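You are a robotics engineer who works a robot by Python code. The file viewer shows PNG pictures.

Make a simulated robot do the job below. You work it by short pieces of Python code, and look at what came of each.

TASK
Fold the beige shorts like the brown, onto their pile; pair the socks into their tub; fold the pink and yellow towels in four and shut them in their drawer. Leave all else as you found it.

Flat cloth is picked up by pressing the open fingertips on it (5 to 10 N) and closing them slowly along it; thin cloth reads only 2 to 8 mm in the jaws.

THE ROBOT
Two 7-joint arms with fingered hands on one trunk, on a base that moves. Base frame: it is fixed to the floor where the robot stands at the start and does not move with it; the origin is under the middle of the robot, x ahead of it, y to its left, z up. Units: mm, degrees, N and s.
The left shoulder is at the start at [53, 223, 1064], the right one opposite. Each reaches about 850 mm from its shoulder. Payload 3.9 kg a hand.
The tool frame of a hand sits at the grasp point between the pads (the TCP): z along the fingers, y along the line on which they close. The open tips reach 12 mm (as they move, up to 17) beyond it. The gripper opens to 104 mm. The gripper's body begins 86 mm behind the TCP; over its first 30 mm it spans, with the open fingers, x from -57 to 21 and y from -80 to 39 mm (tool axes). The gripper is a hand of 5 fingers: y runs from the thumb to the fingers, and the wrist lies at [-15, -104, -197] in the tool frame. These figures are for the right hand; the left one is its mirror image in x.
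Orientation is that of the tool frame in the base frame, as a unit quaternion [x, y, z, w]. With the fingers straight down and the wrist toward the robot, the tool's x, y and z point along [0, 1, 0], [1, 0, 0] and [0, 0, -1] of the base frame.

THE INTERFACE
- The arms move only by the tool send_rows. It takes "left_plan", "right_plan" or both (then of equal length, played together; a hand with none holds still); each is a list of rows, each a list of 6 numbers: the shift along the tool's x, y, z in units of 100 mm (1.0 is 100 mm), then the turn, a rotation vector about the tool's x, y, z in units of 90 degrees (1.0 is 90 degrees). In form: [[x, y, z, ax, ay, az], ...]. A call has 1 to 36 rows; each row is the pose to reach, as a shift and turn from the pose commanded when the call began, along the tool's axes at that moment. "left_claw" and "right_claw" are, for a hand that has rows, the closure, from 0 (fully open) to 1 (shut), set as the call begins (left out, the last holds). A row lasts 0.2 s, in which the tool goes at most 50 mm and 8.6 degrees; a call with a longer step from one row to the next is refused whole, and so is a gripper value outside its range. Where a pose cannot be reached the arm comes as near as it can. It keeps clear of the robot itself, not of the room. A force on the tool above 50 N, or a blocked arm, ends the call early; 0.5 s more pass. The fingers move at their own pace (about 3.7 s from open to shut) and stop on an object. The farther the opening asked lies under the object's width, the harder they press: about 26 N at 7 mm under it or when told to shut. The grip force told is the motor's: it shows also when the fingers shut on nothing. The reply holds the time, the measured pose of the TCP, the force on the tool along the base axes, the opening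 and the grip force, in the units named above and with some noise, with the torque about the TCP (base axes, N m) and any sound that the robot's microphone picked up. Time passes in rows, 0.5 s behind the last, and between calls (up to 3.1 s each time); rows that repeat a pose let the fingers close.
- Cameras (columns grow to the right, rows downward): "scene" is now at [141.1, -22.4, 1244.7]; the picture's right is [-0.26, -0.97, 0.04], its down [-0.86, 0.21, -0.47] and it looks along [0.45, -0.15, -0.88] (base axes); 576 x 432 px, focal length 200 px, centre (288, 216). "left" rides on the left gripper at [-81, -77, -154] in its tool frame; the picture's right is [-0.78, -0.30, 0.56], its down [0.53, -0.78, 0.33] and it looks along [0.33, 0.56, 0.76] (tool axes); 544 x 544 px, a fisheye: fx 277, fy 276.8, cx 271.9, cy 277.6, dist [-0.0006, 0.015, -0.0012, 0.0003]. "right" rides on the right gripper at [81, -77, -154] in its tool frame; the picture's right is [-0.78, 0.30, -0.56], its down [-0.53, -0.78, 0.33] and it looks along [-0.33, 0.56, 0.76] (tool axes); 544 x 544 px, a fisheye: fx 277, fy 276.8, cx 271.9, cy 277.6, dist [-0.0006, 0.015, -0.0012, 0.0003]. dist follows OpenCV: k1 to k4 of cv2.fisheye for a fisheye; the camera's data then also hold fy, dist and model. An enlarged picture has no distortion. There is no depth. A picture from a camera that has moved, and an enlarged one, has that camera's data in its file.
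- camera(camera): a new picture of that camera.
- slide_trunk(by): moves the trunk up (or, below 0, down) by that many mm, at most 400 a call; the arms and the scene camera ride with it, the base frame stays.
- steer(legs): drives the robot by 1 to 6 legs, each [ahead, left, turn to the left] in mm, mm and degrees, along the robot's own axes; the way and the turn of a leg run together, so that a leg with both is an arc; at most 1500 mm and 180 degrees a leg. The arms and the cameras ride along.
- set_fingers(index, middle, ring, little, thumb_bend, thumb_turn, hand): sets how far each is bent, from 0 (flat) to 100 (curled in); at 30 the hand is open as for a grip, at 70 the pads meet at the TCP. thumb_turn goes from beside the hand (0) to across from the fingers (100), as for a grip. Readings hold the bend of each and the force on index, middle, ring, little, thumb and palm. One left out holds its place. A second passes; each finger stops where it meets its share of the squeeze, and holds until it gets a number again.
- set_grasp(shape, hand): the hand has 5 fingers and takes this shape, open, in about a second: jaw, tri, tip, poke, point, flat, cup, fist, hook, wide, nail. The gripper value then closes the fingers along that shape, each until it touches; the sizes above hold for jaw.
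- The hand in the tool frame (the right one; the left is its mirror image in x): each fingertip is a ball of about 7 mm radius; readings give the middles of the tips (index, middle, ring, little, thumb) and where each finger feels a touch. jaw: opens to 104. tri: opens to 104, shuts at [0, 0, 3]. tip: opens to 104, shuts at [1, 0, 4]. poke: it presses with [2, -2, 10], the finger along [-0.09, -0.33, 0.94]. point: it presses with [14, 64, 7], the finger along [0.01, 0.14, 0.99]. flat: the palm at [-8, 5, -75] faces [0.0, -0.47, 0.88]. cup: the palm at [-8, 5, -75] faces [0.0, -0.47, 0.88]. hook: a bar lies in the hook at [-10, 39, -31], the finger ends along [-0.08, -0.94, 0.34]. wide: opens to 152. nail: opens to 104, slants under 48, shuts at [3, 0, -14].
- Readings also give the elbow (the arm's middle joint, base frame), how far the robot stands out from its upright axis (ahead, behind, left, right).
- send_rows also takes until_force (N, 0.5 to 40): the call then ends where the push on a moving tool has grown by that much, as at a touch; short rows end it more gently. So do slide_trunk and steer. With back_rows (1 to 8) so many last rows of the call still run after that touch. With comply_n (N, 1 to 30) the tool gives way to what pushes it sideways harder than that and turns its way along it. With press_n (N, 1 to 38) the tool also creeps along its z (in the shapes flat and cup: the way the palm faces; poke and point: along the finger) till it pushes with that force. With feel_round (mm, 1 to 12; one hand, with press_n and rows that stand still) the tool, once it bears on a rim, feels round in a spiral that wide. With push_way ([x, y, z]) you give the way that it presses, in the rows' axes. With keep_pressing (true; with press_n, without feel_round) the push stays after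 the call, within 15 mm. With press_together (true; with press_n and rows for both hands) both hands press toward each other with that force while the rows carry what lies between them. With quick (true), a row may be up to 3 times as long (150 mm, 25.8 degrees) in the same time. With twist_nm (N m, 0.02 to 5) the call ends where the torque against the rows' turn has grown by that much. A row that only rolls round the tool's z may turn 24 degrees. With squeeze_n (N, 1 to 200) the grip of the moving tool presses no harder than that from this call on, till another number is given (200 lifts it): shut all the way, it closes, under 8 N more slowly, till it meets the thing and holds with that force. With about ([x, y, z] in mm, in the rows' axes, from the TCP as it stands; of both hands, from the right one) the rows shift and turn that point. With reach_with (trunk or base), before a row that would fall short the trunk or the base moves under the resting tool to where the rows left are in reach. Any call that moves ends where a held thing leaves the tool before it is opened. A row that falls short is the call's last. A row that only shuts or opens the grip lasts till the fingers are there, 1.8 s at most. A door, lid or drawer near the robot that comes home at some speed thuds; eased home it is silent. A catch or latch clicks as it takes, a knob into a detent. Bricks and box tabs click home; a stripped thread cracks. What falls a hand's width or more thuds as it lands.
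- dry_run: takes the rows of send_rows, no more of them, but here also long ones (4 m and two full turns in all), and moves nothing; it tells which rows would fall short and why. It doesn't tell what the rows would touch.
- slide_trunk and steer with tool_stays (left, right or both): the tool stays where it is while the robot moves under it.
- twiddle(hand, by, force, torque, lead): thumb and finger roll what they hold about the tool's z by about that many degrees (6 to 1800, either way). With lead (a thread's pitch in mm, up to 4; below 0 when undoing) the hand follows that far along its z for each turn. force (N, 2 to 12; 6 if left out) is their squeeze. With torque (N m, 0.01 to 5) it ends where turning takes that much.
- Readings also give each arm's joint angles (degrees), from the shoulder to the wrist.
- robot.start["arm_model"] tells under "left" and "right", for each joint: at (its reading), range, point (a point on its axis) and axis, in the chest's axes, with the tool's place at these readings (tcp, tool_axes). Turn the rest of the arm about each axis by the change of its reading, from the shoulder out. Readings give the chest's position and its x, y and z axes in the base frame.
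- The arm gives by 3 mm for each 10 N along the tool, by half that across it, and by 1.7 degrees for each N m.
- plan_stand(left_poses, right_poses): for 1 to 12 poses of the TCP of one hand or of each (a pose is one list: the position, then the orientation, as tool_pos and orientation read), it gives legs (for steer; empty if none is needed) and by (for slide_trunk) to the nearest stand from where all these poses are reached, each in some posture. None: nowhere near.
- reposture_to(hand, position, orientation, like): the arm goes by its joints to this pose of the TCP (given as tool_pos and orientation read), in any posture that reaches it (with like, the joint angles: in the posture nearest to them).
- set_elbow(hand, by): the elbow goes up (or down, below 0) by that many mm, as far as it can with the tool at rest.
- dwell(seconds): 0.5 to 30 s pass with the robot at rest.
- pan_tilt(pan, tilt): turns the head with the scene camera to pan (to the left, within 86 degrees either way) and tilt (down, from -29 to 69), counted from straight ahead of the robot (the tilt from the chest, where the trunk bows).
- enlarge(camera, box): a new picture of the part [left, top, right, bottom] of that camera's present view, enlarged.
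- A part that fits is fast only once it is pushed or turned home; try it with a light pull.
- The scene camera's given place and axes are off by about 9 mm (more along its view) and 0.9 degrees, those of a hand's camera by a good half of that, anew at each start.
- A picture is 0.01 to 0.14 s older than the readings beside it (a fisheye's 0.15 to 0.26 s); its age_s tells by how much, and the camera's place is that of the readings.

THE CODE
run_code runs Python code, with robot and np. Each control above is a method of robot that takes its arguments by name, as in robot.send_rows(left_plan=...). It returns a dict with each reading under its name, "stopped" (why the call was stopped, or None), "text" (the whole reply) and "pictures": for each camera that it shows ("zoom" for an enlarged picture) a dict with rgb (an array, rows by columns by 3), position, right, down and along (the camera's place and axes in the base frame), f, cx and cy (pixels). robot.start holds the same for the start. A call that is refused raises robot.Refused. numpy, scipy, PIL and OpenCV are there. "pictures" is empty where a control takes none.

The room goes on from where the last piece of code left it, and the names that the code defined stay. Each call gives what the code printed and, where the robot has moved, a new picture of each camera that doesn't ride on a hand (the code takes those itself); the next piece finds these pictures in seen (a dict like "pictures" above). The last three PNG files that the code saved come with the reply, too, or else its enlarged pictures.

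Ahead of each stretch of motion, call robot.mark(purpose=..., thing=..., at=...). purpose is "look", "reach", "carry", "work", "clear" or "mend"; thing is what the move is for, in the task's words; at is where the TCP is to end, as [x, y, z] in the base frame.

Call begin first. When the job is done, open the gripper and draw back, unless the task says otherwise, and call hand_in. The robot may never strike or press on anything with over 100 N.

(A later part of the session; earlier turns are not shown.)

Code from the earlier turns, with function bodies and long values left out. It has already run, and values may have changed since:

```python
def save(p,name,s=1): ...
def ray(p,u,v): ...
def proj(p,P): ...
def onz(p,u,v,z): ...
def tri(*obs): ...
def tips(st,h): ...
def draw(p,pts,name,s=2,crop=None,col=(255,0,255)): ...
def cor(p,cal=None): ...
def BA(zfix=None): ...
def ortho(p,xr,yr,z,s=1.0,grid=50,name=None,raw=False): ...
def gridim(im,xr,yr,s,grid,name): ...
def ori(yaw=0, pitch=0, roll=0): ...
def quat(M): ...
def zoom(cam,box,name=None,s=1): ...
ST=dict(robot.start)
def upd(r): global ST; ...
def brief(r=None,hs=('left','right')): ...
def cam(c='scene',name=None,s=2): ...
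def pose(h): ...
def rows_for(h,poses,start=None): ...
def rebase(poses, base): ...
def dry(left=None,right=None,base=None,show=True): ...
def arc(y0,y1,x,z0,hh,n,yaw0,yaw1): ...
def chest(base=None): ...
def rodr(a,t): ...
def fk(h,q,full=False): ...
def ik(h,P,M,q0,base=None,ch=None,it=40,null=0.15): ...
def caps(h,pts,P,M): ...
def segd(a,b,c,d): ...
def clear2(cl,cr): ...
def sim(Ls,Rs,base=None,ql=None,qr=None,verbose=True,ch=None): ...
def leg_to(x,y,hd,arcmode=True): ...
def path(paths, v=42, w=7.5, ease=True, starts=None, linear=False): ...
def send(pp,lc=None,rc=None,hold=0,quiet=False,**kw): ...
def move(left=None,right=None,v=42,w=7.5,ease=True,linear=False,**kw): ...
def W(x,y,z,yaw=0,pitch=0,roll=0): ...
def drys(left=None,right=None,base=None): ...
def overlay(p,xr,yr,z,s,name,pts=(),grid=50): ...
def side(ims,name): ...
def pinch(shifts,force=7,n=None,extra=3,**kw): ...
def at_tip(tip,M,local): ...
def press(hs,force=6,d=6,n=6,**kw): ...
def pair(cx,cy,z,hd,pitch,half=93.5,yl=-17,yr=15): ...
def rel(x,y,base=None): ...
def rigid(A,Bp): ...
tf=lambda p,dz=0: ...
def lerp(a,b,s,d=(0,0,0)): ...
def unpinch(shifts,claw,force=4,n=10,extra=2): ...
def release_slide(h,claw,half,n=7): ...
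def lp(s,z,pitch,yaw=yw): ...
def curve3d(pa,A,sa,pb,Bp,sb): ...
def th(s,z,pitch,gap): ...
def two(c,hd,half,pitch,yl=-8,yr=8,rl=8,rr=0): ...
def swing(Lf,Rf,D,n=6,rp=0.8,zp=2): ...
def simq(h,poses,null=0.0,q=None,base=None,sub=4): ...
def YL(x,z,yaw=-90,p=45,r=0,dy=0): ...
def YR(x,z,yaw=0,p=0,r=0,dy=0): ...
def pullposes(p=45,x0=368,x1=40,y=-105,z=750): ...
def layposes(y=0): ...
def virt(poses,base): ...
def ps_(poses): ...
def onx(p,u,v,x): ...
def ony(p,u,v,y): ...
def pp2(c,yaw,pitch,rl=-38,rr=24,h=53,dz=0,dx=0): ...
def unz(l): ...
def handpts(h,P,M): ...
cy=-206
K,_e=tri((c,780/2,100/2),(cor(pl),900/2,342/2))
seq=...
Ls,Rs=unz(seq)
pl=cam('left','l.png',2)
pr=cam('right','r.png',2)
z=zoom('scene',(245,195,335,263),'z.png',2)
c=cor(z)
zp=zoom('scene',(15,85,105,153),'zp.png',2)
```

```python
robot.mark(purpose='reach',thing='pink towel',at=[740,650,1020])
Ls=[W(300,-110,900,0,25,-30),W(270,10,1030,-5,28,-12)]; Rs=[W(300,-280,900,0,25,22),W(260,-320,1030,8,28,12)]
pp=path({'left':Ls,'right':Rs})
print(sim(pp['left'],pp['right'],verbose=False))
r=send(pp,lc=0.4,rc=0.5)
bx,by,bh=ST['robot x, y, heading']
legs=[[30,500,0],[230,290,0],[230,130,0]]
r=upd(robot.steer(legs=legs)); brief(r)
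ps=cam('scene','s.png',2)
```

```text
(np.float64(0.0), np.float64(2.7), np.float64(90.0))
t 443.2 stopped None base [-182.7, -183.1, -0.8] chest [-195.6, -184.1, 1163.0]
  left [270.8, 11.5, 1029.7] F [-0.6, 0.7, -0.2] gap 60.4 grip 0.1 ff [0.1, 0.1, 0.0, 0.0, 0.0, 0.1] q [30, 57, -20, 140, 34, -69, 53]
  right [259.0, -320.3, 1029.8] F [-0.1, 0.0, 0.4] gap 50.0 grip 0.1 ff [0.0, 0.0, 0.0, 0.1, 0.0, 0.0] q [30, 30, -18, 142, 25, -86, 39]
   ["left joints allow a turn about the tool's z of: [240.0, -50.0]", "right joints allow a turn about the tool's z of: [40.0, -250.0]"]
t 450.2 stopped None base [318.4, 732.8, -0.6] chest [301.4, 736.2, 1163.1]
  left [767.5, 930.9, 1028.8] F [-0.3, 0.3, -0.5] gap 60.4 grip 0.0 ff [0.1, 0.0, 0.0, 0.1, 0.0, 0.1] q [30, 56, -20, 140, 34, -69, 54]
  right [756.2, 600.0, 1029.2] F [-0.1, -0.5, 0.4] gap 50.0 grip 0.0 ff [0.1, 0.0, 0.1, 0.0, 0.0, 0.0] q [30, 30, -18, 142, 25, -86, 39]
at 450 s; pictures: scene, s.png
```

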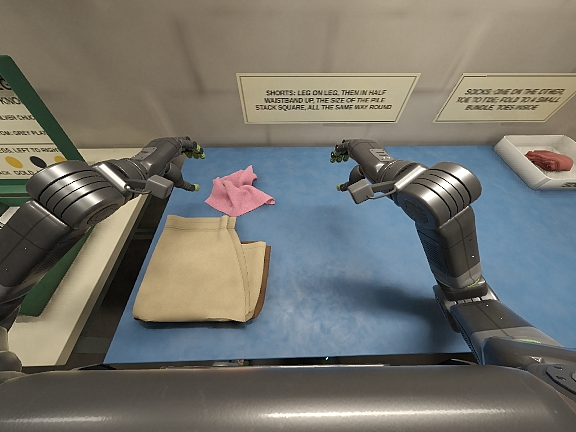

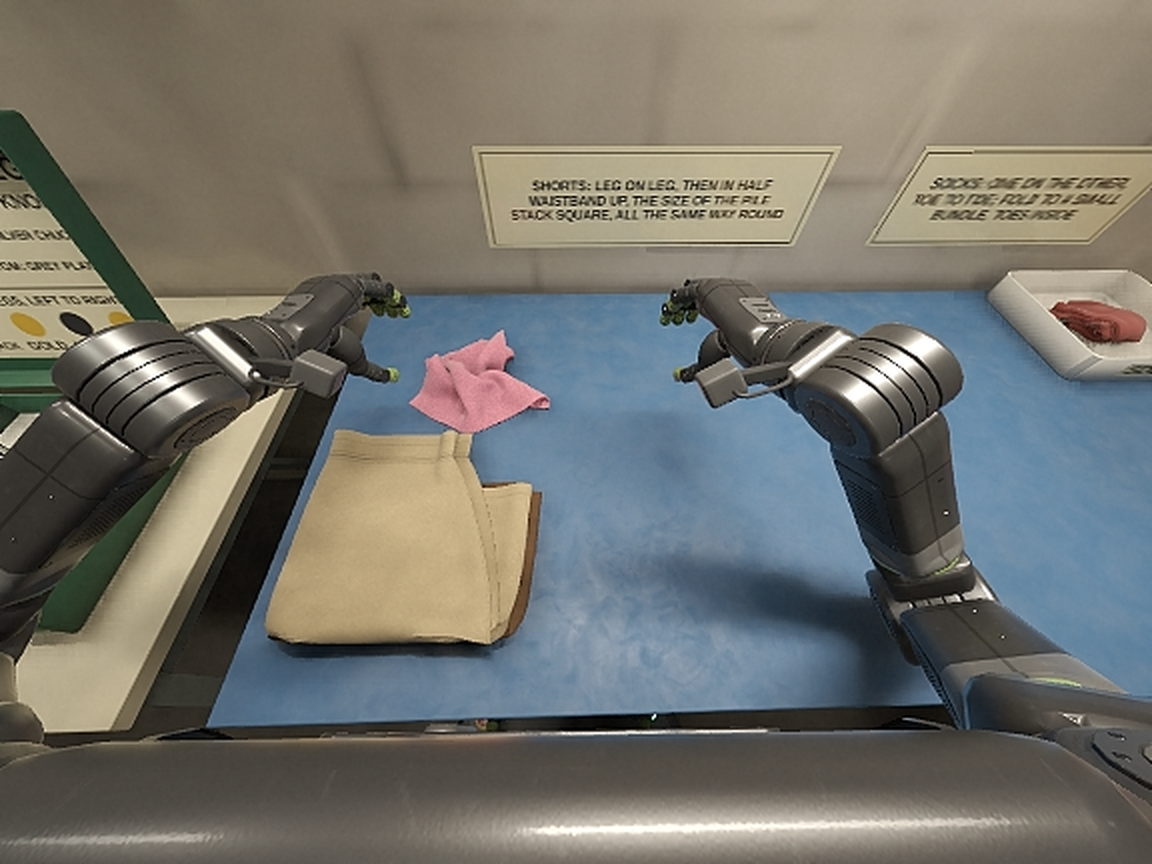

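```python
print(ST['left_elbow'],ST['right_elbow'],ST['stands out'])
z=zoom('scene',(195,157,285,225),'z.png',2)
pl=cam('left'); pr=cam('right')
for p in(pl,pr): print([np.round(proj(cor(p),np.array(X,float))).tolist() for X in[(830,995,825),(825,770,825),(1000,850,850),(950,1080,830),(780,880,825)]])
save(pl,'l.png',2); save(pr,'r.png',2)
```

```text
[446.0, 1226.0, 1004.0] [485.0, 350.0, 917.0] [500.0, 380.0, 570.0, 450.0]
[[300.0, 420.0], [452.0, 338.0], [347.0, 290.0], [238.0, 379.0], [397.0, 409.0]]
[[17.0, 251.0], [107.0, 330.0], [137.0, 245.0], [44.0, 209.0], [33.0, 303.0]]
at 450 s; pictures: z.png, l.png, r.png
```

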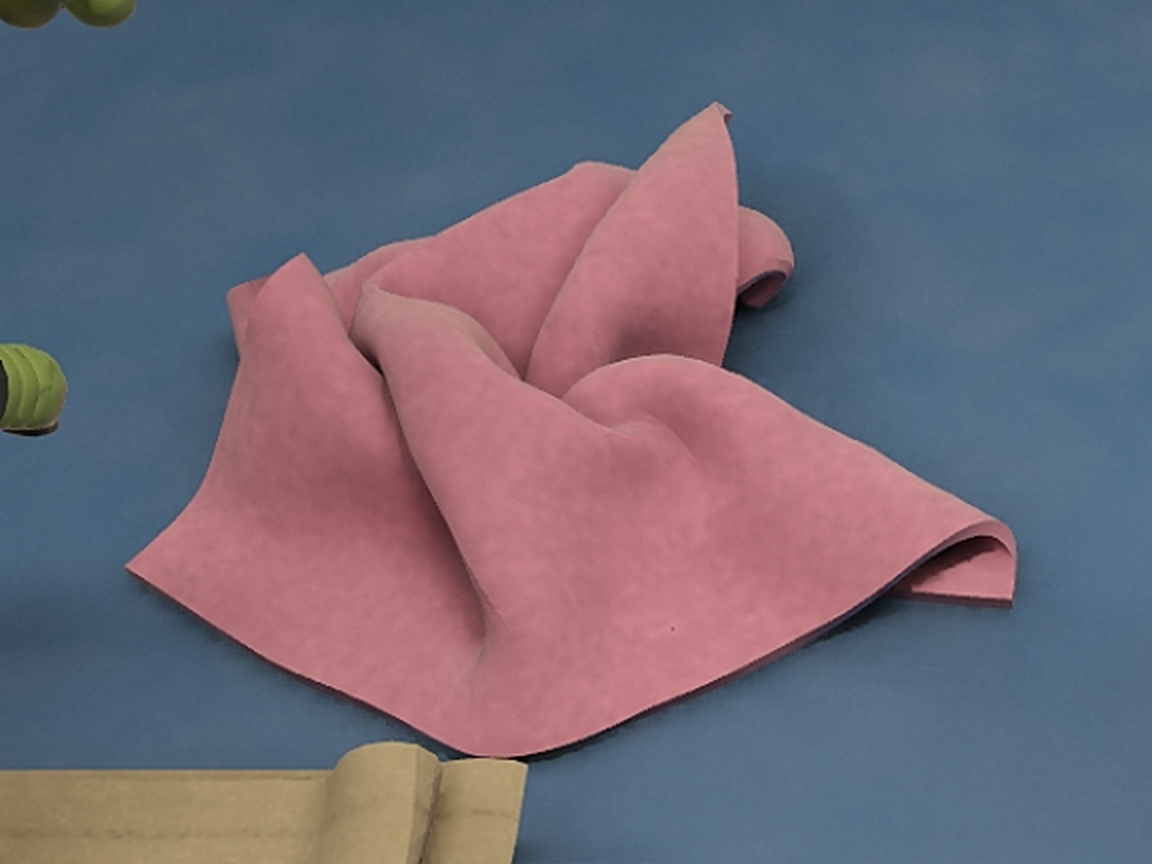

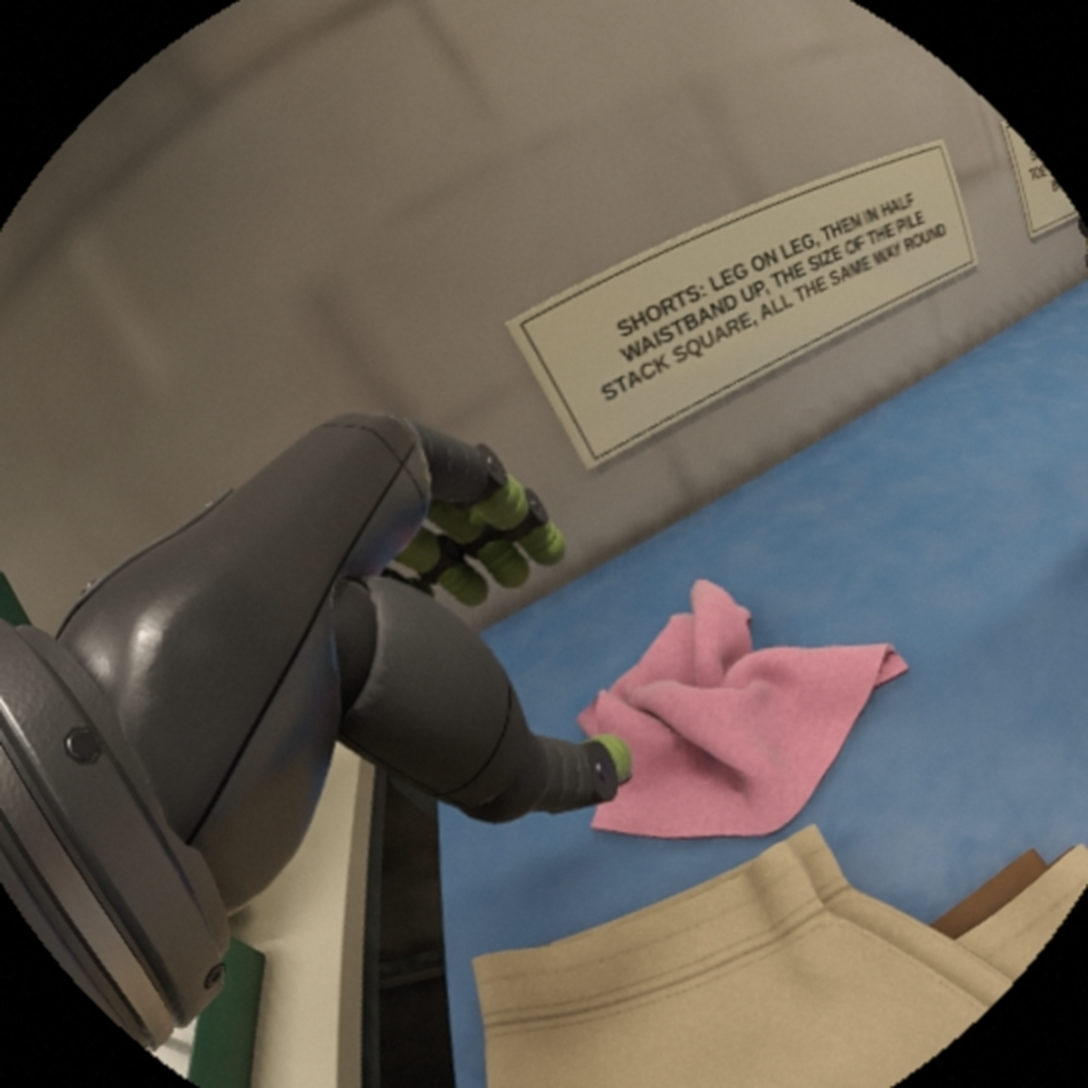

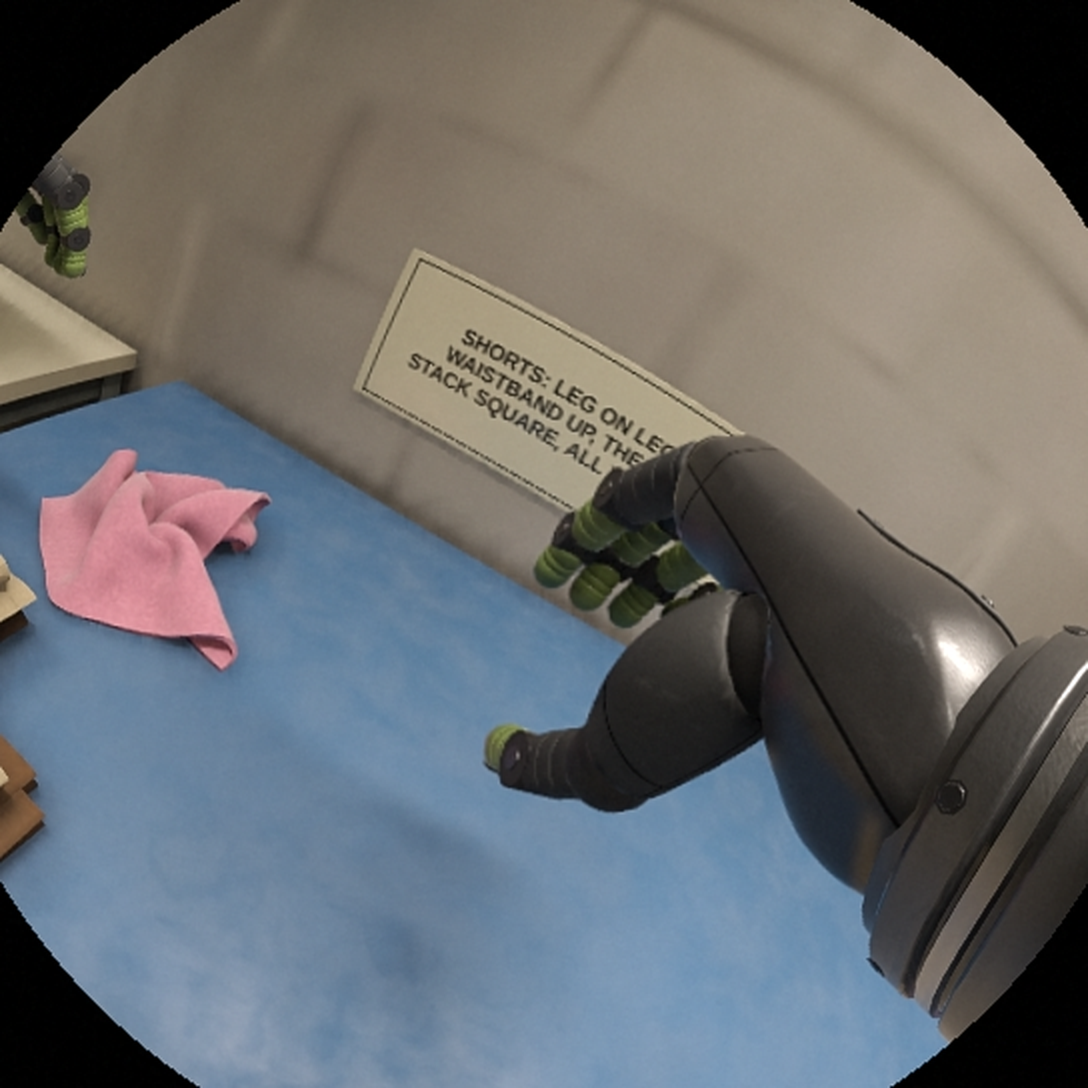

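```python
zl=zoom('left',(280,270,465,440),'zl.png',2); zr=zoom('right',(10,215,150,345),'zr.png',2)
zb=zoom('scene',(250,188,282,212),'zb.png',2)
```

```text
at 450 s; pictures: zl.png, zr.png, zb.png
```

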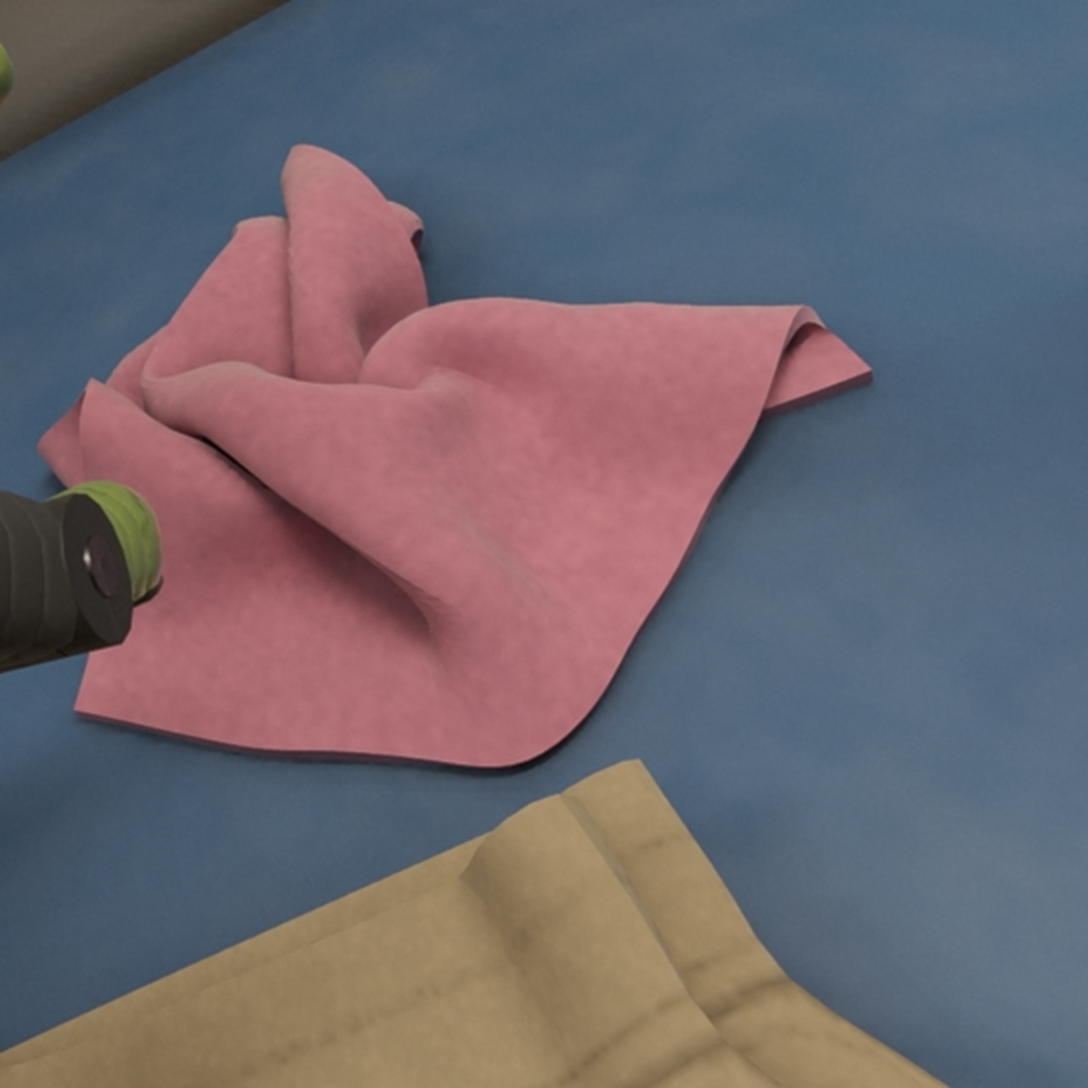

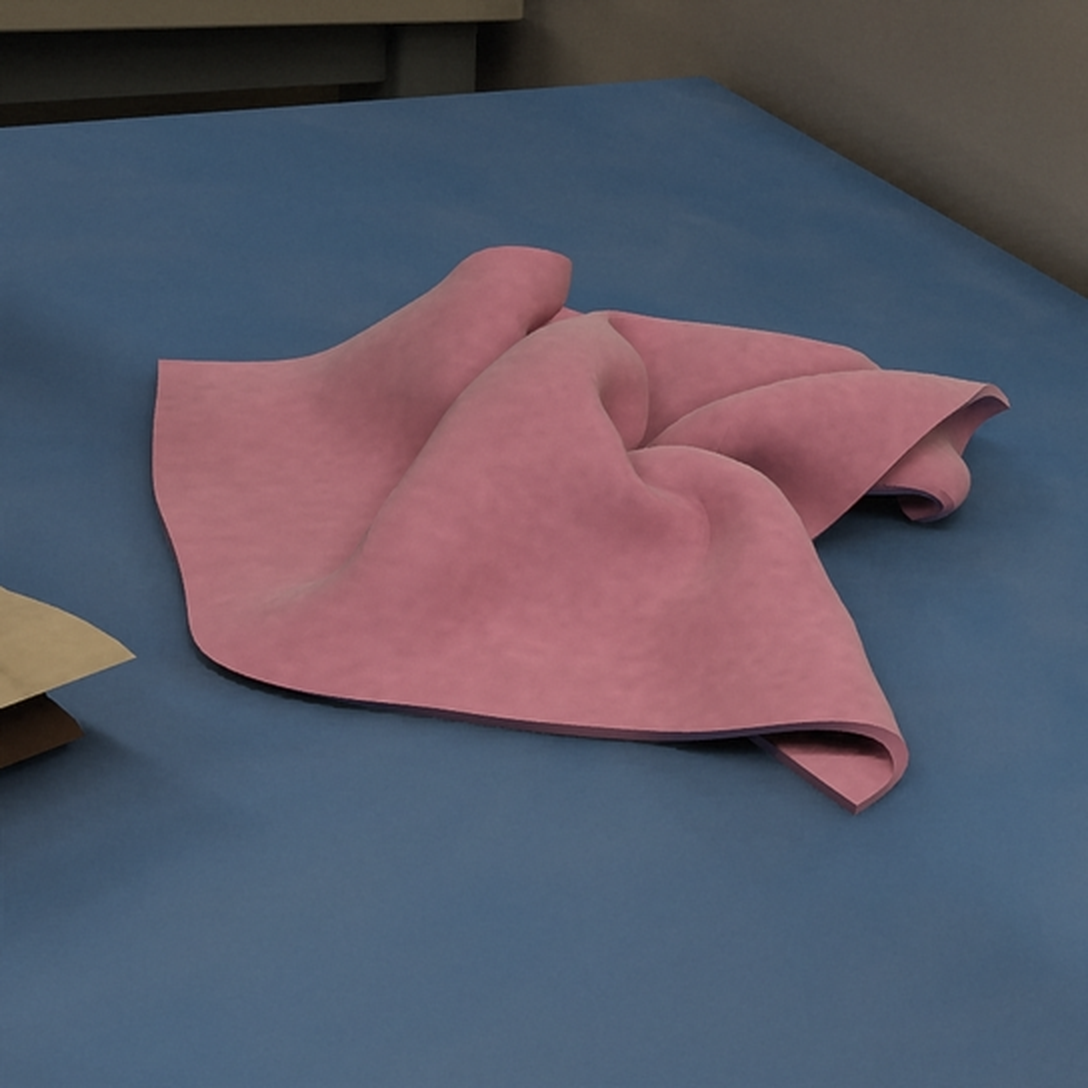

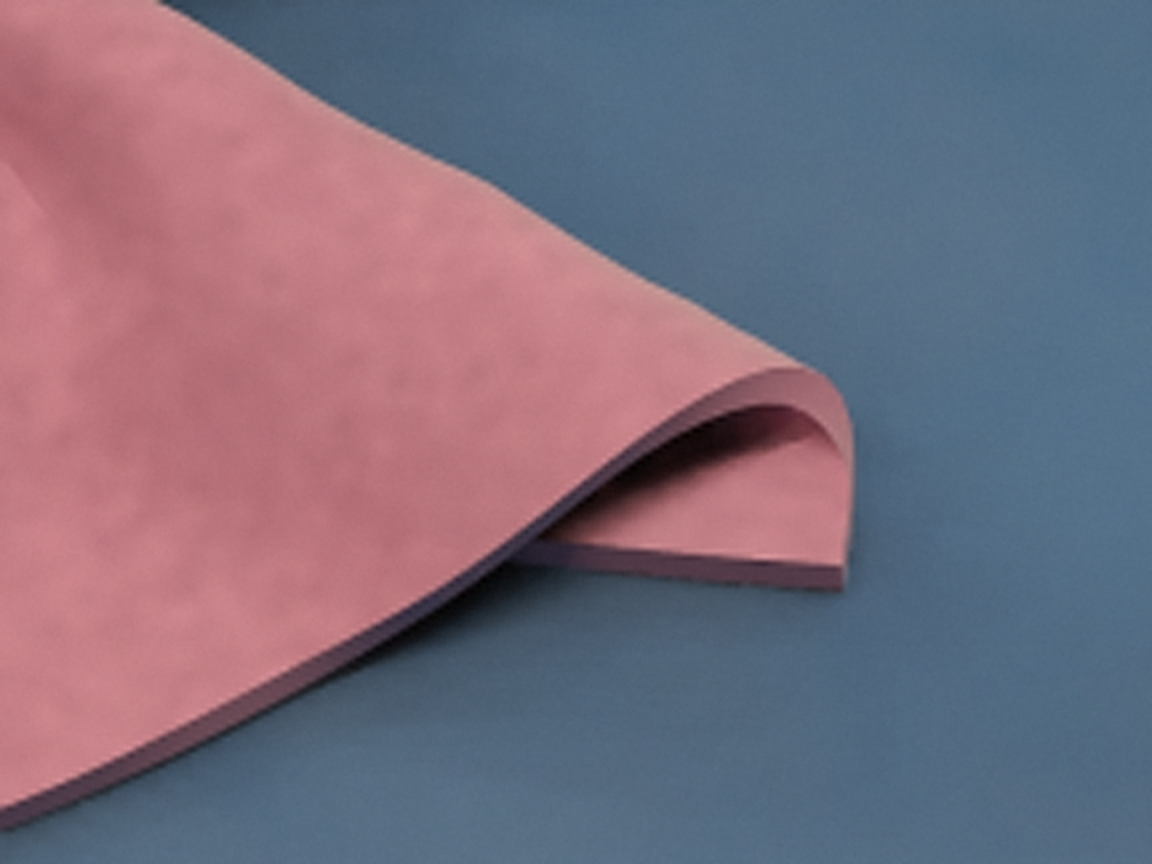

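```python
cz,cl,cr,cb=cor(z),cor(zl),cor(zr),cor(zb)
print('A',tri((cz,125/2,567/2),(cl,75/2,711/2),(cr,159/2,360/2)))
print('B',tri((cb,842/2,565/2),(cl,872/2,371/2),(cr,857/2,806/2)))
print('C?',tri((cz,732/2,114/2),(cr,1010/2,405/2)), tri((cz,732/2,114/2),(cor(zp),820/2,200/2)))
eL=[(75,711),(160,731),(260,750),(360,754),(450,765),(515,765),(565,735),(610,680),(640,625),(690,540),(730,468),(762,412),(782,350),(795,318),(806,306)]
eR=[(159,360),(155,430),(156,500),(180,565),(193,640),(230,670),(330,697),(450,712),(580,726),(700,731),(780,724),(850,721),(890,730),(906,752),(905,775),(885,795),(857,806)]
E=curve3d(cl,eL,2,cr,eR,2); print(E)
```

```text
A (array([841.8, 999. , 822.3]), [0.4, 1.7, 2.1])
B (array([828. , 762.1, 821.4]), [1.1, 2.0, 2.4])
C? (array([993.5, 845.9, 843.2]), [1.2, 1.2]) (array([995.1, 845.2, 844.9]), [1.2, 1.2])
(75, 711) (array([1425.7, 1272.9,  -11.8]), [0.1, 0.1])
(160, 731) (array([834.3, 986. , 817.6]), [0.0, 0.0])
(260, 750) (array([816.7, 961.2, 820.4]), [0.1, 0.1])
(360, 754) (array([802.1, 937.4, 826.3]), [0.0, 0.0])
(450, 765) (array([792.5, 919.3, 824.7]), [0.1, 0.1])
(515, 765) (array([784.5, 906.2, 829.4]), [0.1, 0.1])
(565, 735) (array([776.7, 894.2, 847.6]), [0.1, 0.1])
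(610, 680) (array([768.4, 883. , 875.4]), [0.0, 0.0])
(640, 625) (array([762.7, 875.7, 898.3]), [0.1, 0.1])
(690, 540) (array([757.3, 864.9, 924. ]), [0.0, 0.0])
(730, 468) (array([841.6, 815.7, 804. ]), [0.1, 0.1])
(762, 412) (array([846.8, 801.2, 812.3]), [0.1, 0.1])
(782, 350) (array([861.4, 783.9, 811.3]), [0.0, 0.0])
(795, 318) (array([860.6, 778. , 818.1]), [2.5, 2.5])
(806, 306) (array([857.6, 775.8, 823.2]), [3.3, 3.3])
[(array([1425.7, 1272.9,  -11.8]), [0.1, 0.1]), (array([834.3, 986. , 817.6]), [0.0, 0.0]), (array([816.7, 961.2, 820.4]), [0.1, 0.1]), (array([802.1, 937.4, 826.3]), [0.0, 0.0]), (array([792.5, 919.3, 824.7]), [0.1, 0.1]), (array([784.5, 906.2, 829.4]), [0.1, 0.1]), (array([776.7, 894.2, 847.6]), [0.1, 0.1]), (array([768.4, 883. , 875.4]), [0.0, 0.0]), (array([762.7, 875.7, 898.3]), [0.1, 0.1]), (array([757.3, 864.9, 924. ]), [0.0, 0.0]), (array([841.6, 815.7, 804. ]), [0.1, 0.1]), (array([846.8, 801.2, 812.3]), [0.1, 0.1]), (array([861.4, 783.9, 811.3]), [0.0, 0.0]), (array([860.6, 778. , 818.1]), [2.5, 2.5]), (array([857.6, 775.8, 823.2]), [3.3, 3.3])]
at 450 s; pictures: none, as the robot has not moved
```

```python
print(cz['position'],cl['position'],cr['position'])
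eS=[(125,567),(260,652),(380,710),(470,752),(530,752),(620,720),(720,678),(820,626),(890,580),(940,542),(975,522),(1000,521),(1015,545),(1015,575),(1012,600)]
E=curve3d(z,eS,2,zr,eR,2)
print()
E=curve3d(z,eS,2,zl,eL+[(820,322),(845,345),(872,371)],2)
eP=[(215,462),(290,515),(375,557),(440,556),(560,530),(660,503),(700,475),(745,440),(790,420),(830,425),(862,450),(866,475),(848,485)]
print()
E=curve3d(z,eS,2,zp,eP,2)
```

```text
[ 409.28820857  729.18994852 1356.71019153] [ 628.20540157  904.39897435 1132.12967919] [ 605.80297887  627.97965811 1137.60643775]
(125, 567) (array([840.4, 998.2, 822.8]), [1.2, 1.2])
(260, 652) (array([809.6, 955.6, 827. ]), [0.0, 0.0])
(380, 710) (array([789.8, 921.3, 828. ]), [0.0, 0.0])
(470, 752) (array([774.7, 895.9, 830.5]), [0.0, 0.0])
(530, 752) (array([765.7, 877.2, 843. ]), [0.0, 0.0])
(620, 720) (array([807.5, 867.5, 797.3]), [0.0, 0.0])
(720, 678) (array([723.6, 815.1, 929.7]), [0.1, 0.1])
(820, 626) (array([970.5, 842. , 625.5]), [0.0, 0.0])
(890, 580) (array([695.5, 772.7, 997.2]), [0.0, 0.0])
(940, 542) (array([874.3, 784. , 789.8]), [0.0, 0.0])
(975, 522) (array([ 685.8,  755.5, 1024.9]), [0.1, 0.1])
(1000, 521) (array([ 683. ,  751. , 1028.5]), [0.0, 0.0])
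(1015, 545) (array([ 680.9,  748.6, 1024.6]), [0.0, 0.0])
(1015, 575) (array([ 681. ,  749. , 1016.4]), [0.0, 0.0])
(1012, 600) (array([ 682.4,  750. , 1007.7]), [0.1, 0.1])

(125, 567) (array([815.1, 982. , 855.9]), [0.0, 0.0])
(260, 652) (array([806.6, 953.7, 831.3]), [0.2, 0.2])
(380, 710) (array([1017.8, 1036.4,  511.3]), [0.0, 0.0])
(470, 752) (array([805.4, 909.9, 786.3]), [0.0, 0.0])
(530, 752) (array([787. , 886.1, 812.3]), [0.1, 0.1])
(620, 720) (array([793.2, 862.4, 817.6]), [0.1, 0.1])
(720, 678) (array([808.9, 838.3, 814.2]), [0.1, 0.1])
(820, 626) (array([821.7, 812. , 819.7]), [0.2, 0.2])
(890, 580) (array([828.9, 793. , 829.4]), [0.1, 0.1])
(940, 542) (array([818.6, 777.4, 857.7]), [0.0, 0.0])
(975, 522) (array([844.3, 770.6, 834.6]), [0.0, 0.0])
(1000, 521) (array([851.5, 764.5, 826.3]), [0.0, 0.0])
(1015, 545) (array([864.3, 761.8, 800.4]), [0.0, 0.0])
(1015, 575) (array([872. , 762.9, 777.3]), [0.1, 0.1])
(1012, 600) (array([877.4, 764.8, 758.6]), [0.1, 0.1])

(125, 567) (array([ 850.5, 1004.1,  812.1]), [0.0, 0.0])
(260, 652) (array([834.8, 969.4, 794.5]), [0.5, 0.5])
(380, 710) (array([798. , 924.8, 817.9]), [0.8, 0.8])
(470, 752) (array([775.9, 895.7, 830.1]), [0.8, 0.8])
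(530, 752) (array([743.5, 868. , 875. ]), [0.0, 0.0])
(620, 720) (array([788.1, 860.6, 824.9]), [0.1, 0.1])
(720, 678) (array([800.9, 836.1, 825.1]), [0.1, 0.1])
(820, 626) (array([815.3, 810.7, 827.9]), [0.1, 0.1])
(890, 580) (array([823.7, 792.2, 836. ]), [0.1, 0.1])
(940, 542) (array([832.5, 779.1, 840.7]), [0.0, 0.0])
(975, 522) (array([837.6, 769.9, 842.7]), [0.0, 0.0])
(1000, 521) (array([838.8, 763.4, 841.5]), [0.0, 0.0])
(1015, 545) (array([824.4, 758.9, 849.1]), [0.0, 0.0])
(1015, 575) (array([812.4, 758.6, 851.8]), [0.0, 0.0])
(1012, 600) (array([803.7, 759.1, 852.8]), [0.1, 0.1])
at 450 s; pictures: none, as the robot has not moved
```

```python
for u,v in[(1000,521),(900,465),(800,408),(700,362)]: print(np.round(onz(cz,u/2,v/2,843)))
for u,v in[(1012,600),(905,592)]: print(np.round(onz(cz,u/2,v/2,823)))
P,M=pose('right'); print([(M.T@(t-P)).round(1).tolist() for t in tips(ST,'right')])
Mg=ori(32,24,4); th=(M.T@(tips(ST,'right')[4]-P))
P1=np.array([806,756,856])-Mg@th
pp=path({'right':[(np.array([790,720,940.]),ori(25,25,8)),(P1,Mg)]})
print(P1.round()); simq('right',pp['right']); drys(None,pp['right'])
```

```text
[838. 763. 843.]
[857. 790. 843.]
[878. 818. 843.]
[895. 847. 843.]
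[827. 761. 823.]
[830. 790. 823.]
[[6.1, 33.9, 4.4], [-10.9, 33.5, 4.5], [-28.5, 33.2, 0.5], [-41.2, 36.3, -11.9], [-0.2, -33.5, 2.7]]
[831. 772. 872.]
r 0 [30, 29, -21, 140, 24, -84, 38] [486, 359, 913]
r 0 [30, 26, -26, 137, 21, -81, 36] [490, 375, 906]
r 0 [30, 24, -31, 132, 20, -77, 33] [493, 389, 901]
r 0 [31, 22, -35, 127, 19, -73, 30] [497, 401, 898]
r 0 [31, 20, -38, 121, 19, -68, 28] [501, 414, 895]
r 0 [32, 17, -41, 114, 18, -63, 25] [506, 427, 894]
r 0 [33, 15, -43, 108, 18, -58, 23] [511, 438, 894]
r 0 [34, 15, -44, 105, 18, -56, 21] [514, 442, 895]
every row is in reach
at 450 s; pictures: scene
```

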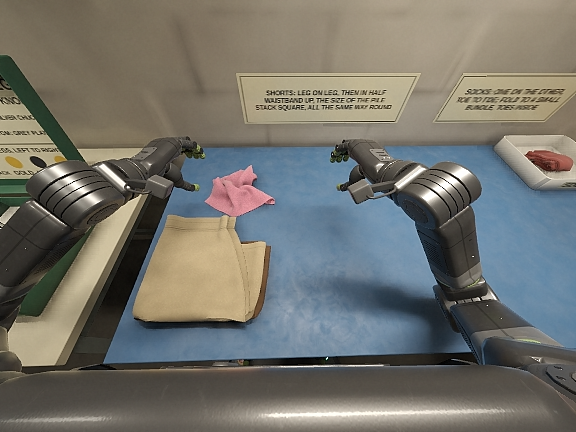

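```python
robot.mark(purpose='reach',thing='pink towel',at=P1.round().tolist())
r=upd(robot.slide_trunk(by=70,tool_stays='both')); brief(r); print(r['left_elbow'],r['right_elbow'])
pp=path({'right':[(np.array([790,720,940.]),ori(25,25,8)),(P1,Mg)]})
simq('right',pp['right'])
r=send(pp); print(r['right_elbow'],tips(ST,'right').round().tolist())
pr=cam('right','r.png',2)
def zat(c,X,half,name,s=2):
    p=cam(c); u,v=proj(cor(p),np.array(X,float)); asp=0.75 if c=='scene' else 1
    H,Wd=p['rgb'].shape[:2]; u=min(max(u,half),Wd-half); v=min(max(v,half*asp),H-half*asp)
    return zoom(c,(u-half,v-half*asp,u+half,v+half*asp),name,s)
zr=zat('right',(835,775,835),60,'zr.png'); zl=zat('left',(835,775,835),45,'zl.png')
```

```text
t 452.1 stopped None base [318.4, 732.8, -0.6] chest [288.9, 735.8, 1232.8]
  left [767.2, 930.6, 1028.9] F [-0.5, 0.4, -0.1] gap 60.4 grip 0.1 ff [0.1, 0.0, 0.0, 0.0, 0.0, 0.0] q [16, 54, -23, 135, 22, -58, 53]
  right [755.0, 599.4, 1028.7] F [0.0, -0.2, 0.5] gap 50.0 grip 0.1 ff [0.0, 0.1, 0.0, 0.1, 0.1, 0.1] q [15, 32, -20, 137, 18, -70, 36]
[404.0, 1219.0, 1048.0] [415.0, 346.0, 964.0]
r 0 [16, 30, -23, 135, 16, -69, 35] [418, 355, 961]
r 0 [17, 27, -28, 131, 15, -66, 33] [427, 372, 955]
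r 0 [19, 24, -32, 126, 14, -63, 30] [436, 386, 952]
r 0 [21, 22, -36, 119, 15, -59, 27] [447, 400, 950]
r 0 [23, 20, -39, 113, 16, -55, 25] [457, 414, 950]
r 0 [25, 17, -42, 105, 15, -50, 22] [468, 430, 950]
r 0 [26, 15, -44, 98, 16, -46, 20] [478, 442, 952]
r 0 [27, 14, -45, 95, 16, -44, 19] [483, 448, 953]
t 454.1 stopped None base [318.4, 732.8, -0.6] chest [289.4, 736.7, 1232.8]
  right [832.1, 772.5, 873.0] F [-0.5, -0.3, 0.4] gap 50.0 grip 0.0 ff [0.0, 0.0, 0.1, 0.1, 0.0, 0.0] q [27, 13, -45, 95, 16, -44, 18]
   ["right joints allow a turn about the tool's z of: [40.0, -200.0]"]
[484.0, 448.0, 952.0] [[856.0, 795.0, 883.0], [865.0, 781.0, 882.0], [874.0, 765.0, 884.0], [879.0, 752.0, 896.0], [807.0, 757.0, 857.0]]
at 454 s; pictures: scene, r.png, zr.png, zl.png
```

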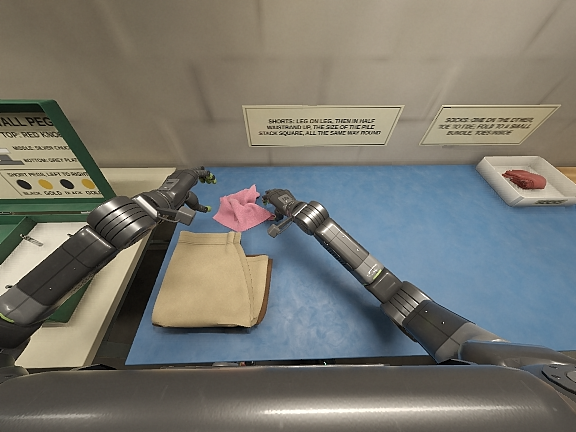

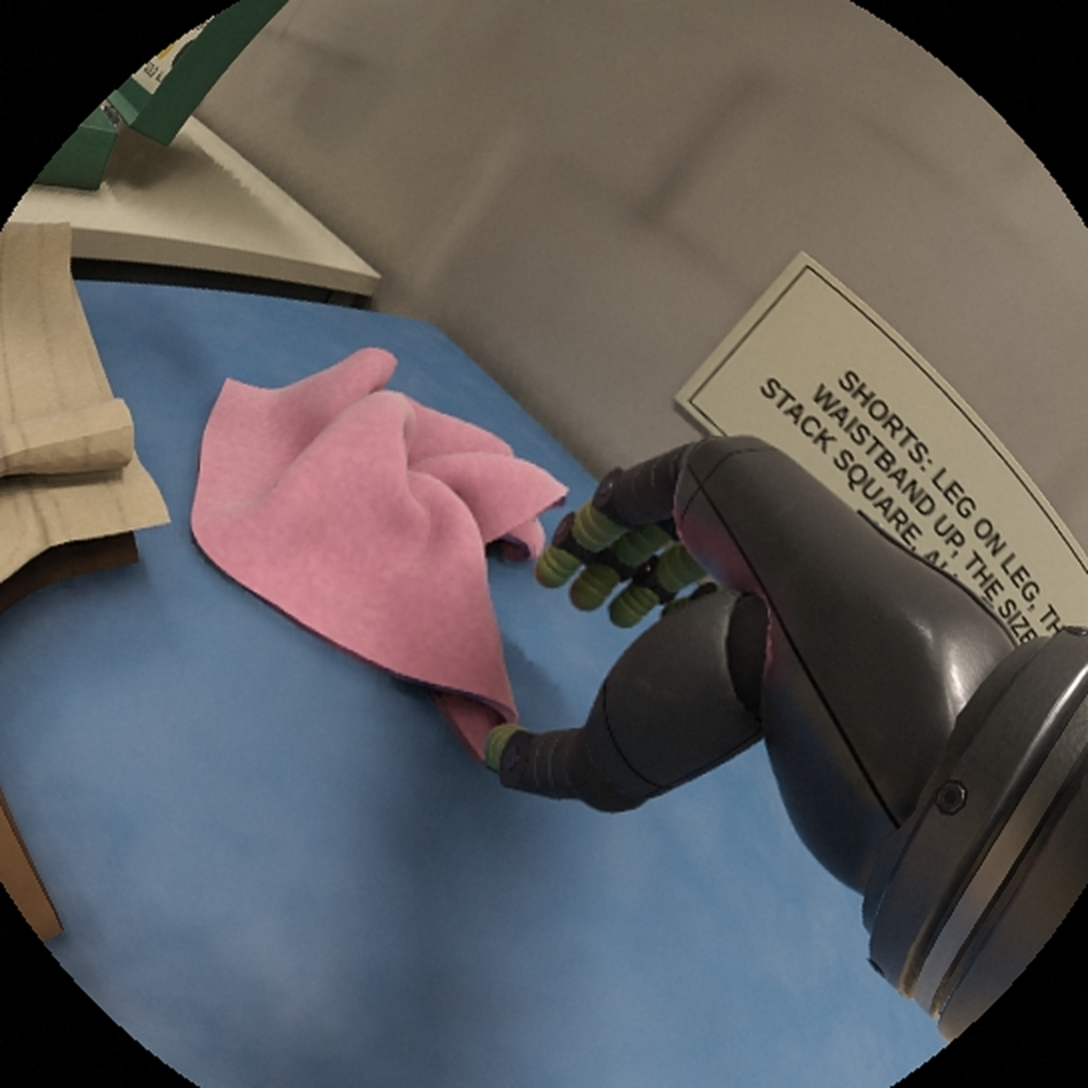

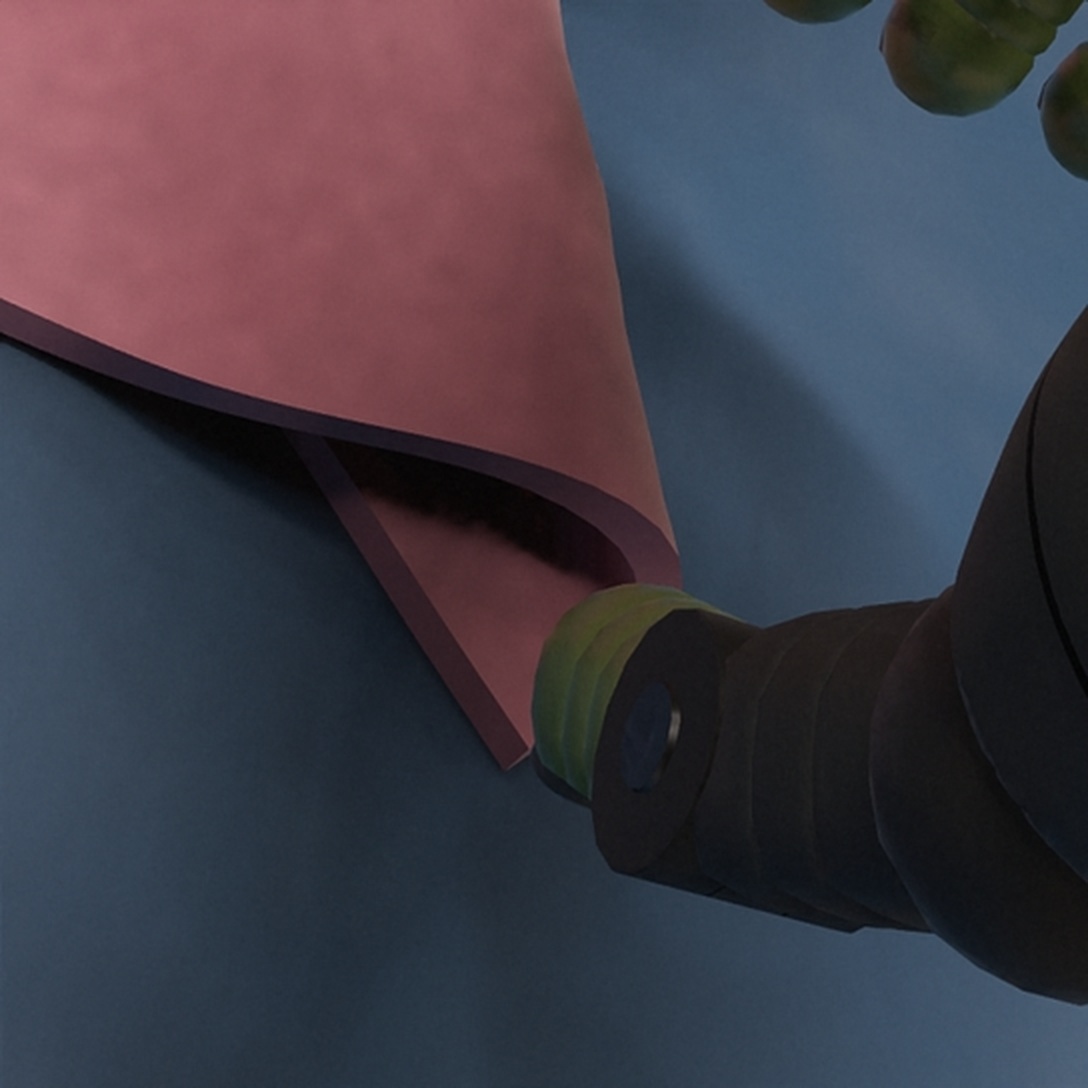

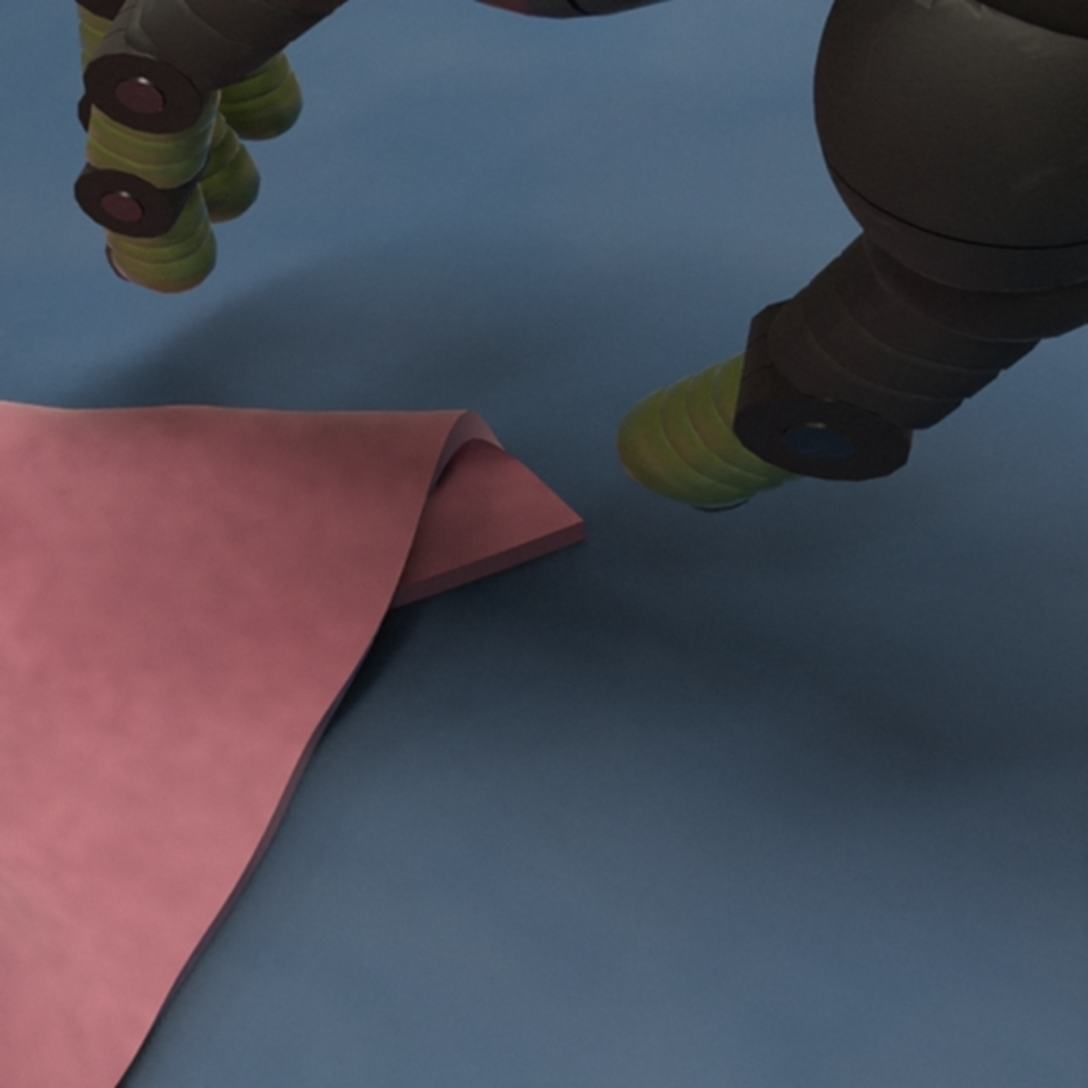

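```python
print(tri((cor(zr),527/2,750/2),(cor(zl),582/2,520/2)),tri((cor(zr),505/2,768/2),(cor(zl),583/2,540/2)))
eL=[(120,1087),(230,900),(315,735),(385,620),(420,520),(440,455),(465,411),(490,425),(510,450)]
E=curve3d(zr,[(0,297),(200,385),(350,422),(500,455),(600,488),(650,520),(680,570)],2,zl,eL,2)
print(np.round(proj(cor(zl),tips(ST,'right')[4])*2),np.round(proj(cor(zr),tips(ST,'right')[4])*2))
```

```text
(array([830.4, 759.4, 817.2]), [2.0, 2.0]) (array([830.7, 759.6, 812.7]), [1.7, 1.7])
(0, 297) (array([814.5, 823.8, 815.1]), [0.1, 0.1])
(200, 385) (array([824.1, 806.1, 817.6]), [0.1, 0.1])
(350, 422) (array([827.4, 793.4, 826.6]), [0.1, 0.1])
(500, 455) (array([834.2, 782. , 832. ]), [0.1, 0.1])
(600, 488) (array([840.6, 773.6, 833.1]), [0.0, 0.0])
(650, 520) (array([845. , 768.3, 831.3]), [0.0, 0.0])
(680, 570) (array([851.3, 762.9, 824.3]), [0.0, 0.0])
[716. 453.] [666. 687.]
at 454 s; pictures: none, as the robot has not moved
```

```python
c=cor(zr); print(c['position'])
print('B bottom',onz(c,505/2,768/2,820).round(1),'top',onz(c,527/2,750/2,825).round(1),'BC edge',onz(c,290/2,435/2,820).round(1))
print('scene B bottom',onz(cor(zb),842/2,590/2,820).round(1))
print(tri((c,505/2,768/2),(cor(zb),842/2,590/2)),tri((c,505/2,768/2),(cor(zp),848/2,492/2)))
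eB=[(0,805),(200,715),(400,615),(520,528),(620,450),(700,400),(760,372),(800,366),(835,385),(850,420),(852,470),(846,560)]
E=curve3d(zr,[(0,297),(200,385),(350,422),(500,455),(600,488),(650,520),(680,570)],2,zb,eB,2)
print()
E=curve3d(zr,[(0,297),(200,385),(350,422),(500,455),(600,488),(650,520),(680,570)],2,zp,eP,2)
```

```text
[680.87808517 761.96115033 983.03854144]
B bottom [822.2 760.3 820. ] top [821.  760.2 825. ] BC edge [826.8 796.8 820. ]
scene B bottom [826.2 761.1 820. ]
(array([837.6, 761.1, 803.7]), [1.3, 1.3]) (array([824.5, 759.6, 820.6]), [2.3, 2.3])
(0, 297) (array([830.1, 831.1, 795.3]), [0.1, 0.1])
(200, 385) (array([836.9, 810. , 803. ]), [0.0, 0.0])
(350, 422) (array([843.3, 796.8, 809.8]), [0.0, 0.0])
(500, 455) (array([848.7, 783.9, 817.9]), [0.1, 0.1])
(600, 488) (array([851.3, 774.3, 823. ]), [0.0, 0.0])
(650, 520) (array([854.1, 768.7, 822.9]), [0.0, 0.0])
(680, 570) (array([851.5, 762.9, 824.1]), [0.0, 0.0])

(0, 297) (array([803.7, 819. , 828.3]), [0.2, 0.2])
(200, 385) (array([811.9, 802.2, 832. ]), [0.1, 0.1])
(350, 422) (array([817.8, 791.4, 836.7]), [0.2, 0.2])
(500, 455) (array([825. , 780.7, 841.3]), [0.1, 0.1])
(600, 488) (array([857.7, 774.9, 817.1]), [0.0, 0.0])
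(650, 520) (array([830.4, 767.8, 844.9]), [0.0, 0.0])
(680, 570) (array([826.5, 762.8, 847.4]), [0.0, 0.0])
at 454 s; pictures: none, as the robot has not moved
```

```python
robot.mark(purpose='reach',thing='pink towel',at=[862,795,880])
T=lambda tip,yaw,pitch,roll=4: at_tip(tip,ori(yaw,pitch,roll),th)
wp=[T((810,761,838),32,31),T((818,767,833),32,32),T((833,776,833.5),32,32),T((840,780,838),32,34),T((844,782,858),30,42)]
r=move(right=wp,v=8,w=3,linear=True,until_force=6)
print(tips(ST,'right').round().tolist())
zr=zat('right',(840,780,850),75,'zr.png'); zl=zat('left',(840,780,850),50,'zl.png'); z=zat('scene',(850,790,850),24,'z.png')
```

```text
t 458.2 stopped None base [318.4, 732.8, -0.6] chest [289.3, 736.9, 1232.8]
  right [863.9, 793.1, 882.3] F [-0.1, -0.3, 0.3] gap 50.0 grip 0.1 ff [0.1, 0.0, 0.1, 0.1, 0.0, 0.0] q [22, 8, -40, 87, 5, -20, 18]
   ["right joints allow a turn about the tool's z of: [10.0, -310.0]"]
[[885.0, 813.0, 902.0], [894.0, 798.0, 901.0], [901.0, 782.0, 902.0], [903.0, 768.0, 913.0], [844.0, 781.0, 858.0]]
at 458 s; pictures: scene, zr.png, zl.png, z.png
```

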